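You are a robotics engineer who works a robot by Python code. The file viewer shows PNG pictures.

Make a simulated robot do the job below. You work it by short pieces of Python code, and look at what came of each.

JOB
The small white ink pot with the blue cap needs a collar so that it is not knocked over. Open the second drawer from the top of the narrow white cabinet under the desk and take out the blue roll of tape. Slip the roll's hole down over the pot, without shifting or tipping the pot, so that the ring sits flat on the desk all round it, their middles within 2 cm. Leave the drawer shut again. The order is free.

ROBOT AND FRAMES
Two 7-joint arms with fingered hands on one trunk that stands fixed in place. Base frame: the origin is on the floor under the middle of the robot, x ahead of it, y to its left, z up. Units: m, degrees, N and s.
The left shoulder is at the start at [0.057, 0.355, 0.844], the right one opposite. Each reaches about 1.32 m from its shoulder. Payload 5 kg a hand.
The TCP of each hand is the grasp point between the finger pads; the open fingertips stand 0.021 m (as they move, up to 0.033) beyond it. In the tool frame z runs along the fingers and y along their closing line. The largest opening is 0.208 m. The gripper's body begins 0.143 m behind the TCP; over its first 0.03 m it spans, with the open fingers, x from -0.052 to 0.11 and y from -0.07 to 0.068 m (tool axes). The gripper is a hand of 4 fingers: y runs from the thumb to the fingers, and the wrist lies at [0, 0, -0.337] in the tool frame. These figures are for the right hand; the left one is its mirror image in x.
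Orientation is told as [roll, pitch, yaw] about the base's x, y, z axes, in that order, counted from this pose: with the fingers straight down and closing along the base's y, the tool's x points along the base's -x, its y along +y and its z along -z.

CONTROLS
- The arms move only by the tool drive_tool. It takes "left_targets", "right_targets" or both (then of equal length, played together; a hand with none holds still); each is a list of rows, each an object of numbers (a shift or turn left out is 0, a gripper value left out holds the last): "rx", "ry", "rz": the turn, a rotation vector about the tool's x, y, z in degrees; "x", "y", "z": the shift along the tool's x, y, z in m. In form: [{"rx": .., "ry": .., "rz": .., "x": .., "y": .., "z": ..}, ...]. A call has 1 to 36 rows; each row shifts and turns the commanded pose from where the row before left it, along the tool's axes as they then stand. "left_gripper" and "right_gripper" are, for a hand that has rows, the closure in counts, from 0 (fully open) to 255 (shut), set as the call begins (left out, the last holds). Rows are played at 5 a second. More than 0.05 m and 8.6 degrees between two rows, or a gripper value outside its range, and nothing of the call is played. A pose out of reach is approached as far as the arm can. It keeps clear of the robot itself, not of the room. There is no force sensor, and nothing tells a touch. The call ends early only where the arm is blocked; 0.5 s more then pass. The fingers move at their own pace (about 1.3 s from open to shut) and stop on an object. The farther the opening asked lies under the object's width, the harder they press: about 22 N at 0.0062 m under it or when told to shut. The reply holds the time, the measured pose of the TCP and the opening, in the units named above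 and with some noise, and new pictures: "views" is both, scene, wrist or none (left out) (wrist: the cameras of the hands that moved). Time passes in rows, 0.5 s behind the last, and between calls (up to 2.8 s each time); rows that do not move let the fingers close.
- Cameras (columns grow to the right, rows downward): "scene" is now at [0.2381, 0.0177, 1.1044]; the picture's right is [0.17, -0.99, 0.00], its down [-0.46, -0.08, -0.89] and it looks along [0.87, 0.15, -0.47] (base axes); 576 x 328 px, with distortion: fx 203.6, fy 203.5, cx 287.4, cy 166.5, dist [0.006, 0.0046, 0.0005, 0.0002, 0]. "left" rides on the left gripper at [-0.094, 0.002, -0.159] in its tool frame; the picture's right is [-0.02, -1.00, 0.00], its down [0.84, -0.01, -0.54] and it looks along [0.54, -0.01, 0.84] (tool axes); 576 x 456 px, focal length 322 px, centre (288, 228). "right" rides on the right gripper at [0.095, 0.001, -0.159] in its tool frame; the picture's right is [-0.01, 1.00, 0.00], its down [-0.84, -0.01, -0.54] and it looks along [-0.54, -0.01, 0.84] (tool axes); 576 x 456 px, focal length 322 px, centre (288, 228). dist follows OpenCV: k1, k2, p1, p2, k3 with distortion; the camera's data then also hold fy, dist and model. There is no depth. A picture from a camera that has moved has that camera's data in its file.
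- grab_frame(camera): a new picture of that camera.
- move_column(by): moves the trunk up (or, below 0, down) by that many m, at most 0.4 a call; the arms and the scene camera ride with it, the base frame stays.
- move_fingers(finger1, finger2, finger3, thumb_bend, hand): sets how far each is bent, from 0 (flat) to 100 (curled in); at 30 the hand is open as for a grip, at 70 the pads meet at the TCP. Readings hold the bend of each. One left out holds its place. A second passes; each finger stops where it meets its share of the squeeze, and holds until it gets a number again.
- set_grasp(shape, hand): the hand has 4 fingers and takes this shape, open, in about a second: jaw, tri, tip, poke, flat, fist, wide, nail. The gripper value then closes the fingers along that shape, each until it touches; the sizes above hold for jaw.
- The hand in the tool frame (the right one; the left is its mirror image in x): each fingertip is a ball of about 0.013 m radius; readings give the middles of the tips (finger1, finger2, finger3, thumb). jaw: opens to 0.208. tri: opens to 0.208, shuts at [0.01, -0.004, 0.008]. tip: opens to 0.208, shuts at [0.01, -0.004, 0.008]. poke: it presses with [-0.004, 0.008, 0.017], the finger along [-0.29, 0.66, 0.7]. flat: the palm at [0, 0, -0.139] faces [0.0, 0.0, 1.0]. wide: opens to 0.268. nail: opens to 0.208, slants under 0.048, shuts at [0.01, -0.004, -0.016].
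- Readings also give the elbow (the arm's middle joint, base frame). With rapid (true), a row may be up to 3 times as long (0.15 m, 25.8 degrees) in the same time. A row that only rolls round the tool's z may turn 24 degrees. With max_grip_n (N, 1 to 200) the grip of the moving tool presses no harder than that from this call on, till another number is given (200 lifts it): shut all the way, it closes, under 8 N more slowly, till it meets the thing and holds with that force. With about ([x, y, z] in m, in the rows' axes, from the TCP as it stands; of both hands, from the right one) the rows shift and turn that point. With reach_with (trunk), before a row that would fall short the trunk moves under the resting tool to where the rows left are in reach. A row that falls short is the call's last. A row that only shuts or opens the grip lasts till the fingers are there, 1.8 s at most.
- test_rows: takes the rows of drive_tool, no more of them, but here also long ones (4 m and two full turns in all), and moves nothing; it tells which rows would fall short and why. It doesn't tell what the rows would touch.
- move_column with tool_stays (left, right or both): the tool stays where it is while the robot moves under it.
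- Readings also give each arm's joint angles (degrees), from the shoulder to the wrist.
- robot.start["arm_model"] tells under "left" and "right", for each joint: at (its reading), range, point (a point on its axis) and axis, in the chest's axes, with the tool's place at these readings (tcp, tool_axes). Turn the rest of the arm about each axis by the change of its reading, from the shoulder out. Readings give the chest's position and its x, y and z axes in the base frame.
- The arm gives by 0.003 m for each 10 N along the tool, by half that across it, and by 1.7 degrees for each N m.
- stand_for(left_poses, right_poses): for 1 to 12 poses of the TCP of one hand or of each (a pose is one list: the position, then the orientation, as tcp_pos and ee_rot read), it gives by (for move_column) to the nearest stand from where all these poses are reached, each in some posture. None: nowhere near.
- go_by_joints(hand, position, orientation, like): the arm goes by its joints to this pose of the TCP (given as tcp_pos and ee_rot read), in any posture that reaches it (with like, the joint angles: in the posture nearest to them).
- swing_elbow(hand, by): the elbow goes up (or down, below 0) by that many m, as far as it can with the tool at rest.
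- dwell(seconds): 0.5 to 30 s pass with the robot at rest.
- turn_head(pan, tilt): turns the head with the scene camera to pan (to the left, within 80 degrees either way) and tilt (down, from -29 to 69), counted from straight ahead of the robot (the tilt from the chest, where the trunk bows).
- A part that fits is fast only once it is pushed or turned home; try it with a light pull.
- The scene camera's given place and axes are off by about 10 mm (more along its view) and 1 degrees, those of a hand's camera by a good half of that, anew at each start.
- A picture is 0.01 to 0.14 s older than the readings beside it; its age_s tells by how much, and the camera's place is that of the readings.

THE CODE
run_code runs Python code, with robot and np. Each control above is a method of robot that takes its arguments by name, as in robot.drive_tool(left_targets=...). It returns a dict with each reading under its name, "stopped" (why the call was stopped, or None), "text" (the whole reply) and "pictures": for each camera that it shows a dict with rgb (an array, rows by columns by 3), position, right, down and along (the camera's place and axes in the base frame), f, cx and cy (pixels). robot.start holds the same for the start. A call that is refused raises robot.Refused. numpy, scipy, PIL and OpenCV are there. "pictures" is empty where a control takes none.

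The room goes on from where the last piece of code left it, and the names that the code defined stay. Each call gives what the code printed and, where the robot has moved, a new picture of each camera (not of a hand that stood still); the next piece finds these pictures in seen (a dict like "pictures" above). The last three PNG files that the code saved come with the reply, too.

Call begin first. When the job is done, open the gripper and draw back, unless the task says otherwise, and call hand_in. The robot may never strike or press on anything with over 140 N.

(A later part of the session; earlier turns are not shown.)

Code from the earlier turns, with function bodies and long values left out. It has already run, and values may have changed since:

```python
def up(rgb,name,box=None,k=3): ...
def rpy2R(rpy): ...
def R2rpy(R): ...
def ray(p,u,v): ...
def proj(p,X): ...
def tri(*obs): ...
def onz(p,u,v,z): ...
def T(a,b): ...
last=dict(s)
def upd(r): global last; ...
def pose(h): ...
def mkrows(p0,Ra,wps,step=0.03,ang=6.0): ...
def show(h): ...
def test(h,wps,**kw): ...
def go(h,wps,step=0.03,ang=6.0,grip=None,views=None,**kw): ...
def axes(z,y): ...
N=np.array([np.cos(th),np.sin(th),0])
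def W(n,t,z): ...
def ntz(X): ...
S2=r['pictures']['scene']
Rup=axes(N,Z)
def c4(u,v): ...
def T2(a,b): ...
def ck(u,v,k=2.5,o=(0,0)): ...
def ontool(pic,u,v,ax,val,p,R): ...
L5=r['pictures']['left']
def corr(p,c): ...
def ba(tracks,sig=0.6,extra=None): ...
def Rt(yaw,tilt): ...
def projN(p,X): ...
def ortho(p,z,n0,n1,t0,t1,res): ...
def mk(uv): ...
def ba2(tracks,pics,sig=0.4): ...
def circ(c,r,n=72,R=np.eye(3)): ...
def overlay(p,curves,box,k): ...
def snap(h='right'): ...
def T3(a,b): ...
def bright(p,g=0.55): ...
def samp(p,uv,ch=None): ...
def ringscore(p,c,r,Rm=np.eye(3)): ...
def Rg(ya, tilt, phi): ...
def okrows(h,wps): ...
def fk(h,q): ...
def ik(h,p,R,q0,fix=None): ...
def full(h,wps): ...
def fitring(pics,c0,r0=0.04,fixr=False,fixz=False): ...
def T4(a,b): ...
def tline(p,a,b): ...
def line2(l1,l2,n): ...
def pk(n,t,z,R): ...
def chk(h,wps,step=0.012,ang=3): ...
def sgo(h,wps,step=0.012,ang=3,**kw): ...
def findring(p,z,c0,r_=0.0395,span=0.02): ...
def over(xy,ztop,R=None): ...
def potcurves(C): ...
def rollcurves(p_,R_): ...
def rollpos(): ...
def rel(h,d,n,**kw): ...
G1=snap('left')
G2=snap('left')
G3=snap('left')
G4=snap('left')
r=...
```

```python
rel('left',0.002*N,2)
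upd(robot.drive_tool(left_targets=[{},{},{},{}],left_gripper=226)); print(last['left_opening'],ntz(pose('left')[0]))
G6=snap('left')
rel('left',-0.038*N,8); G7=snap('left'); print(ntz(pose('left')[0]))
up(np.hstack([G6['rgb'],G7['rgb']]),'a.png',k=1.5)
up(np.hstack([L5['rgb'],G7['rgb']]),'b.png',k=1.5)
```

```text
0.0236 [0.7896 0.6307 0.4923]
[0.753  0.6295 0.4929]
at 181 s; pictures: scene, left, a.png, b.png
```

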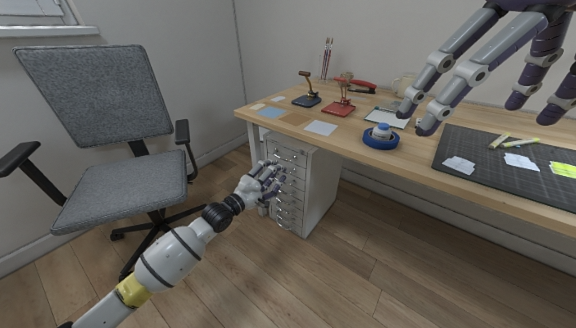

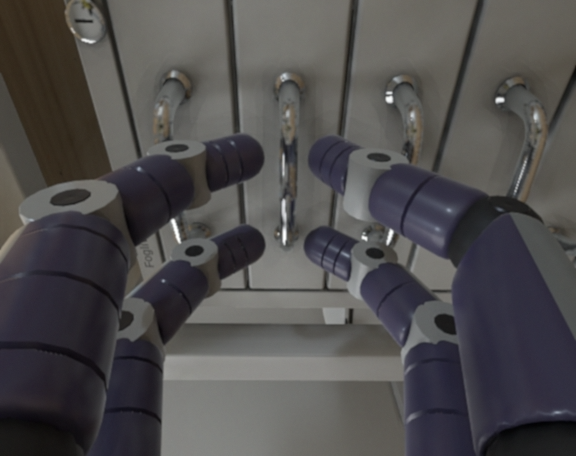

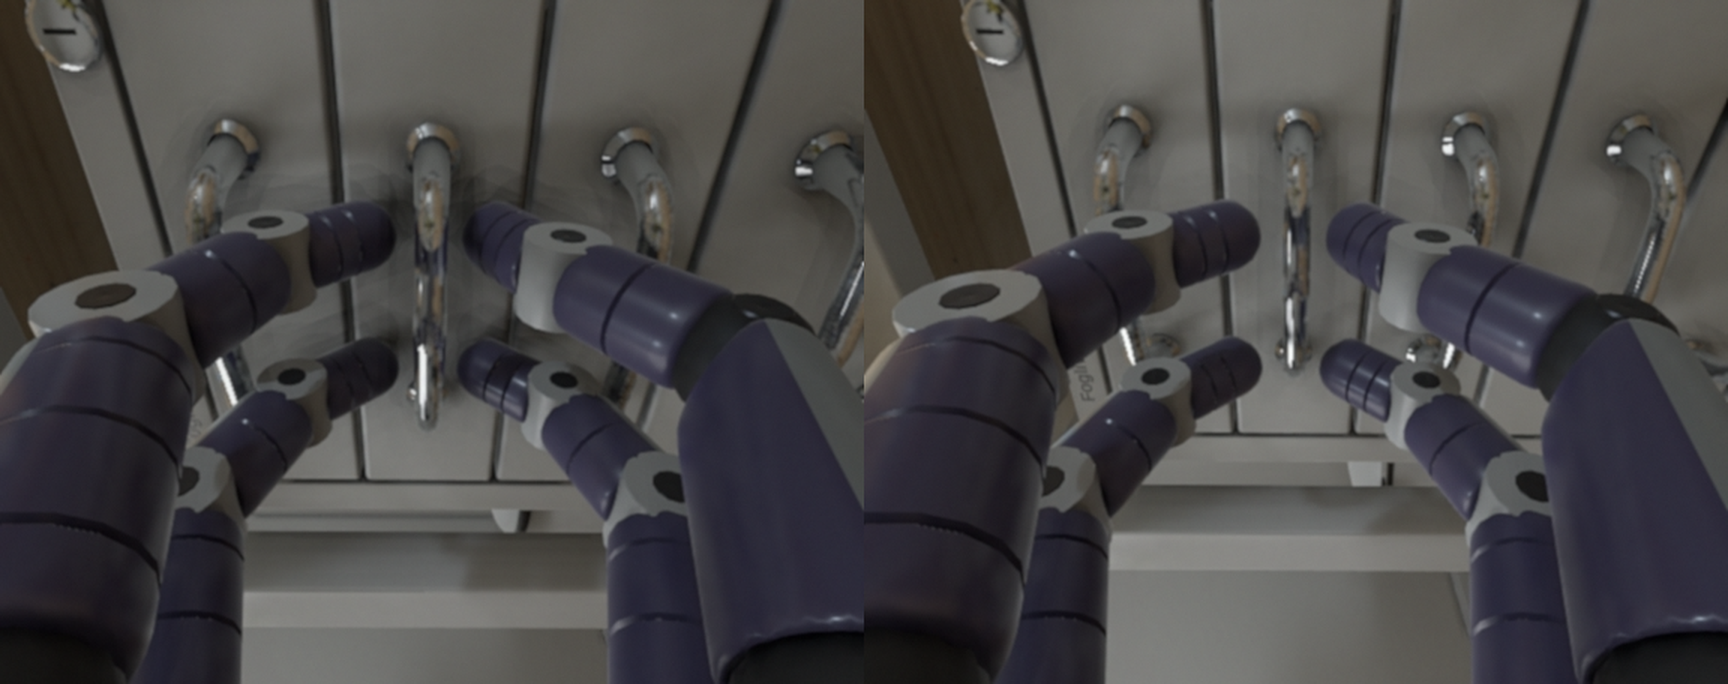

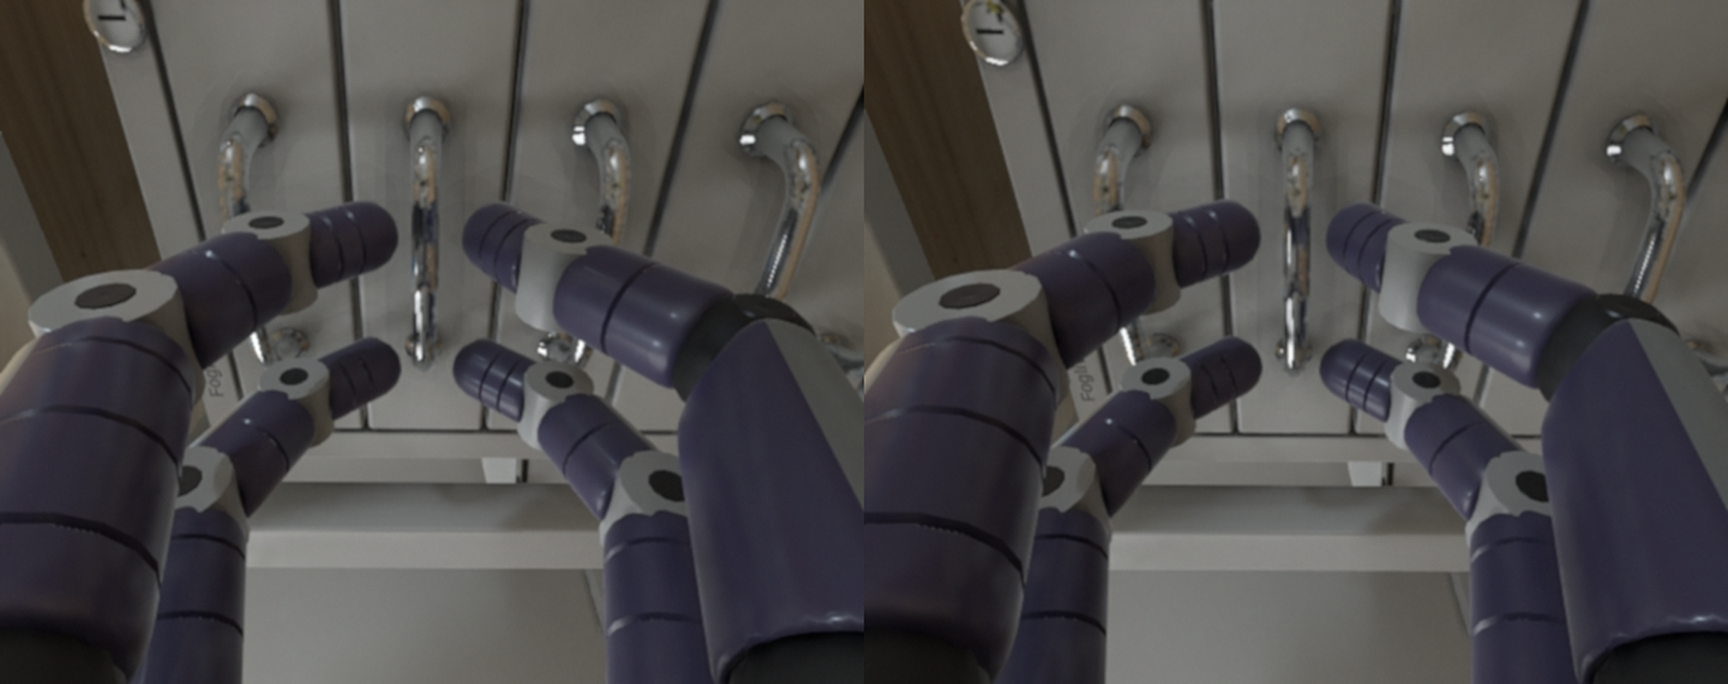

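```python
sgo('left',[(W(0.52,0.625,0.51),Rup)],step=0.025)
upd(robot.drive_tool(left_targets=[{},{}],left_gripper=0)); upd(robot.dwell(seconds=1.5)); show('left'); show('right')
Sf=robot.grab_frame(camera='scene')['pictures']['scene']; Rf=robot.grab_frame(camera='right')['pictures']['right']
up(np.vstack([S2['rgb'],Sf['rgb']]),'a.png',k=2.2); up(Rf['rgb'],'b.png',k=2.2)
```

```text
left t 183.3 pos [0.7767, 0.2418, 0.5112] rot [90.2, 0.0, -122.9] open 0.0235 J [9.6, 40.7, -21.7, 119.9, -154.0, 10.7, -167.7] elb [0.0994, 0.68, 0.4501] stopped None
  ntz [0.5197 0.6258 0.5112] err [0.0002 0.0008 0.0012] [-0.2     0.1     0.0002]
left t 186.7 pos [0.7772, 0.2419, 0.5113] rot [90.4, 0.0, -123.2] open 0.2069 J [9.7, 40.7, -21.8, 119.8, -153.9, 10.6, -167.6] elb [0.0994, 0.68, 0.4501] stopped None
right t 186.7 pos [0.6198, -0.3029, 0.9468] rot [0.0, -5.0, 15.0] open 0.2074 J [133.6, 43.3, -84.5, 99.1, -61.7, 110.2, 137.5] elb [0.3762, -0.6773, 1.0748] stopped None
at 187 s; pictures: scene, left, a.png, b.png
```

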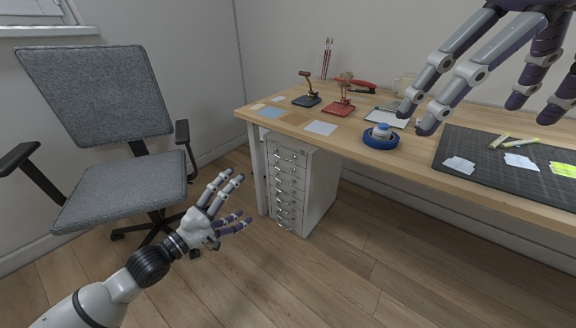

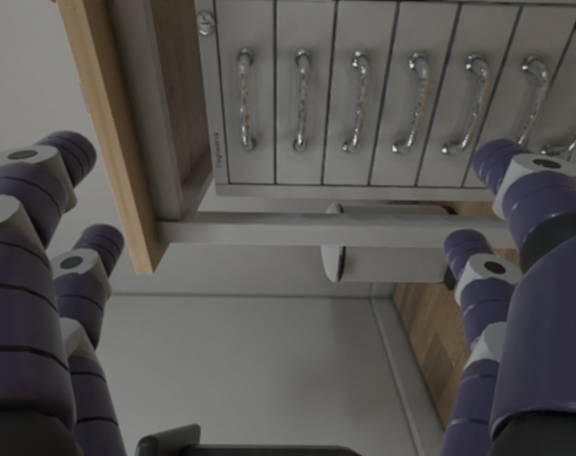

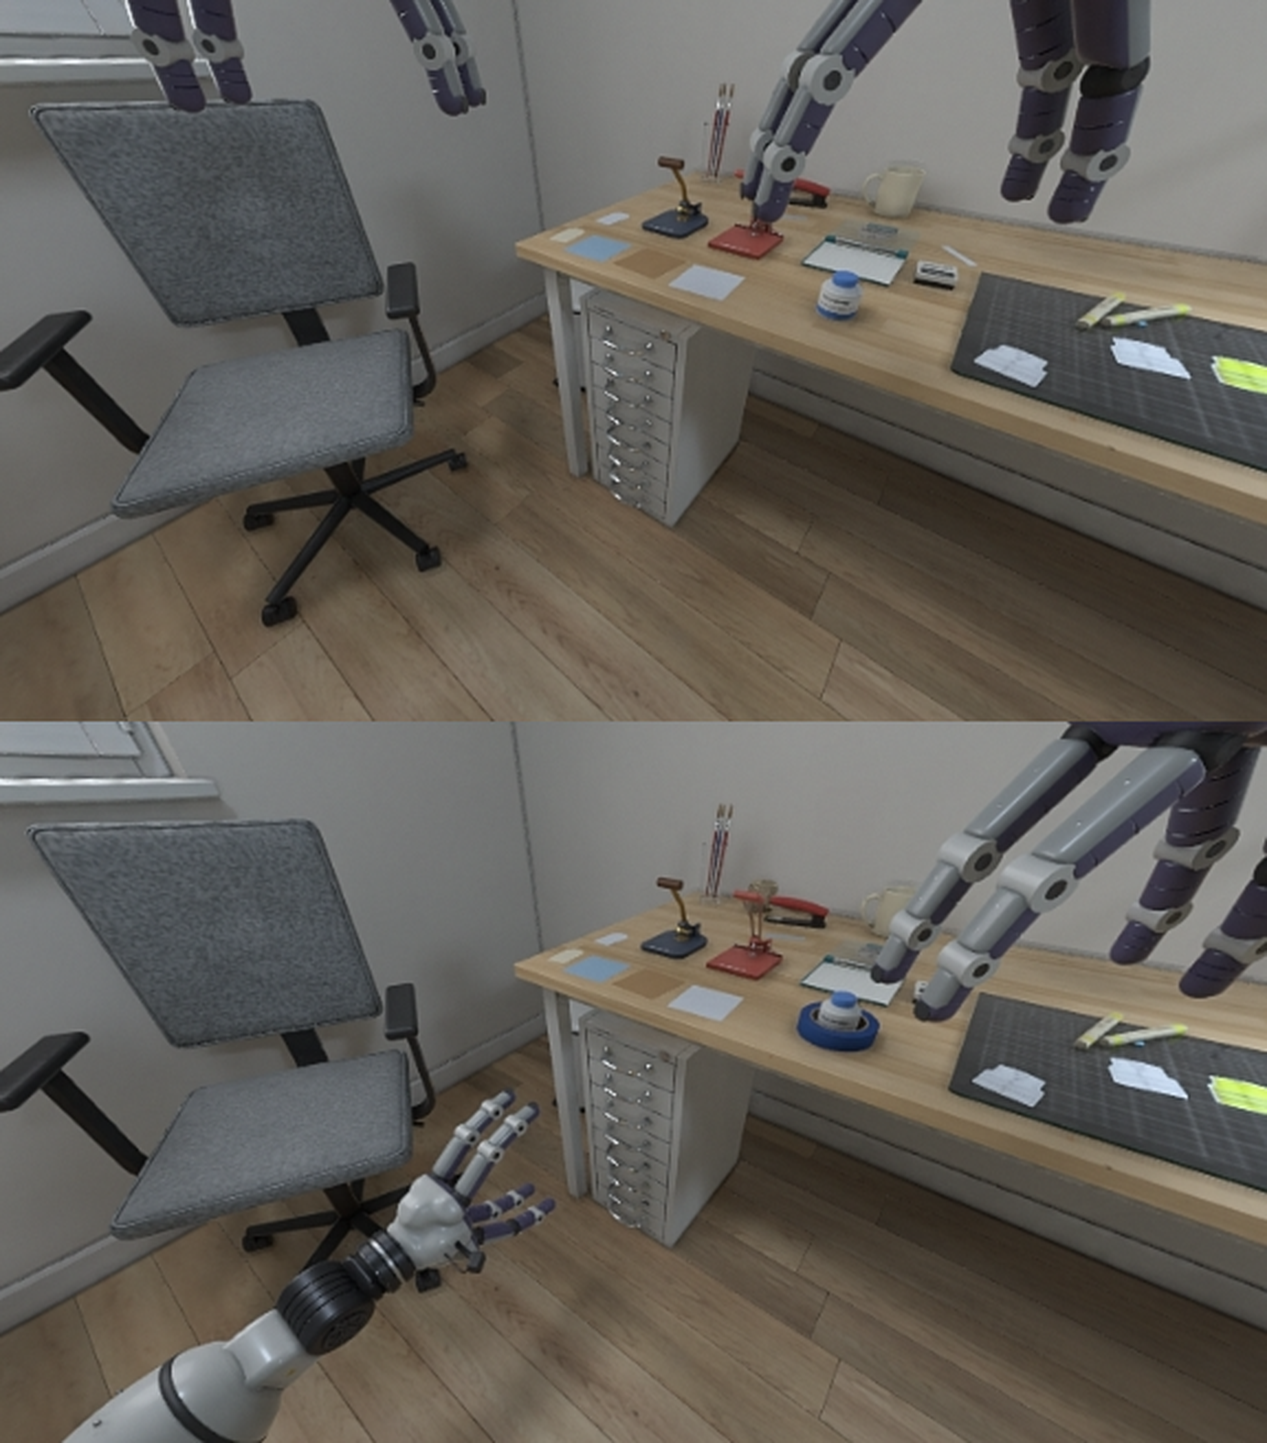

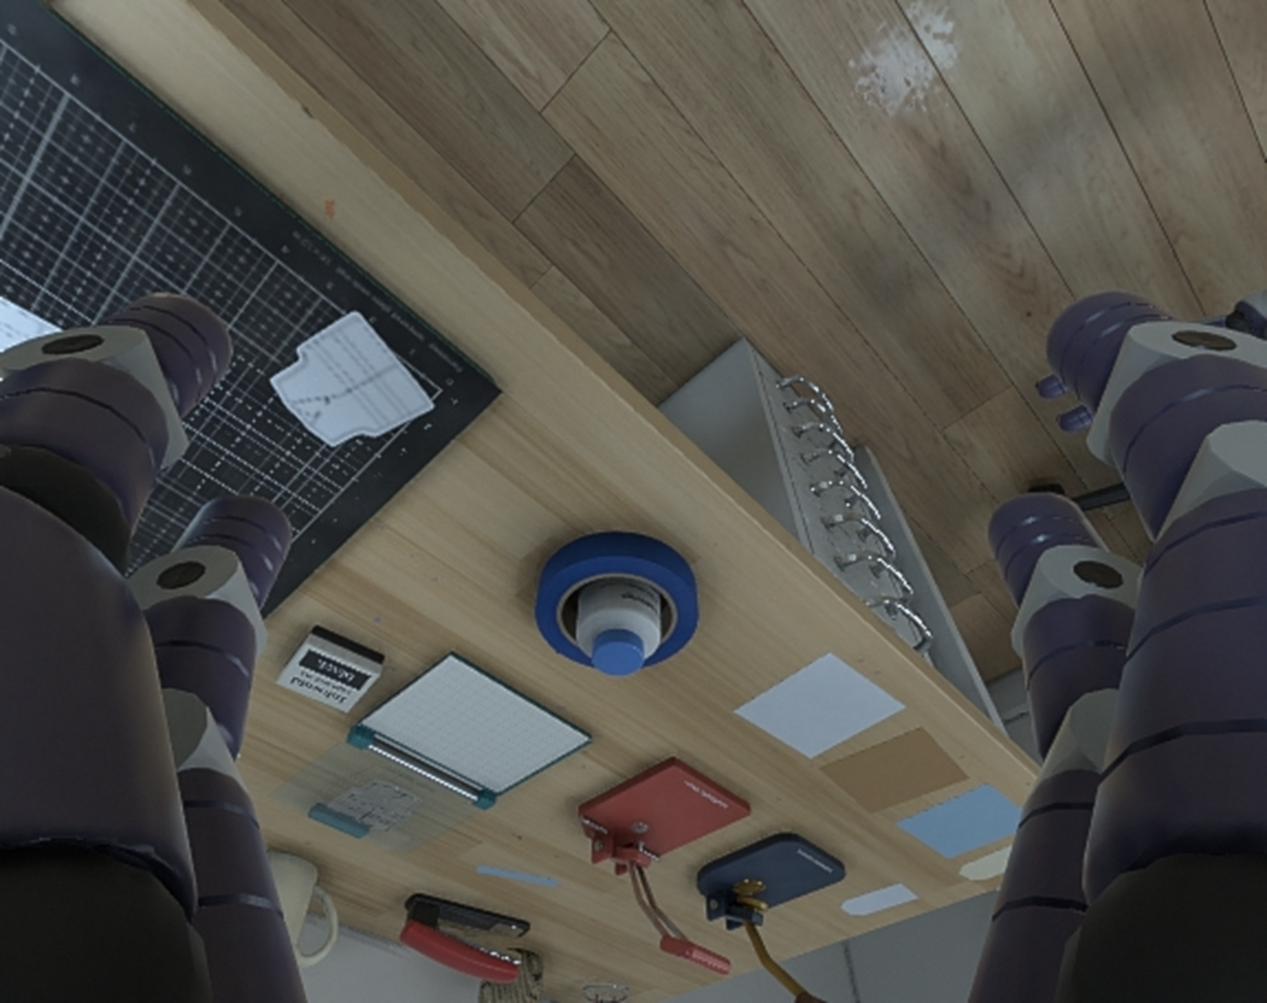

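Request:
hand_in()

```text
Handed in.
```

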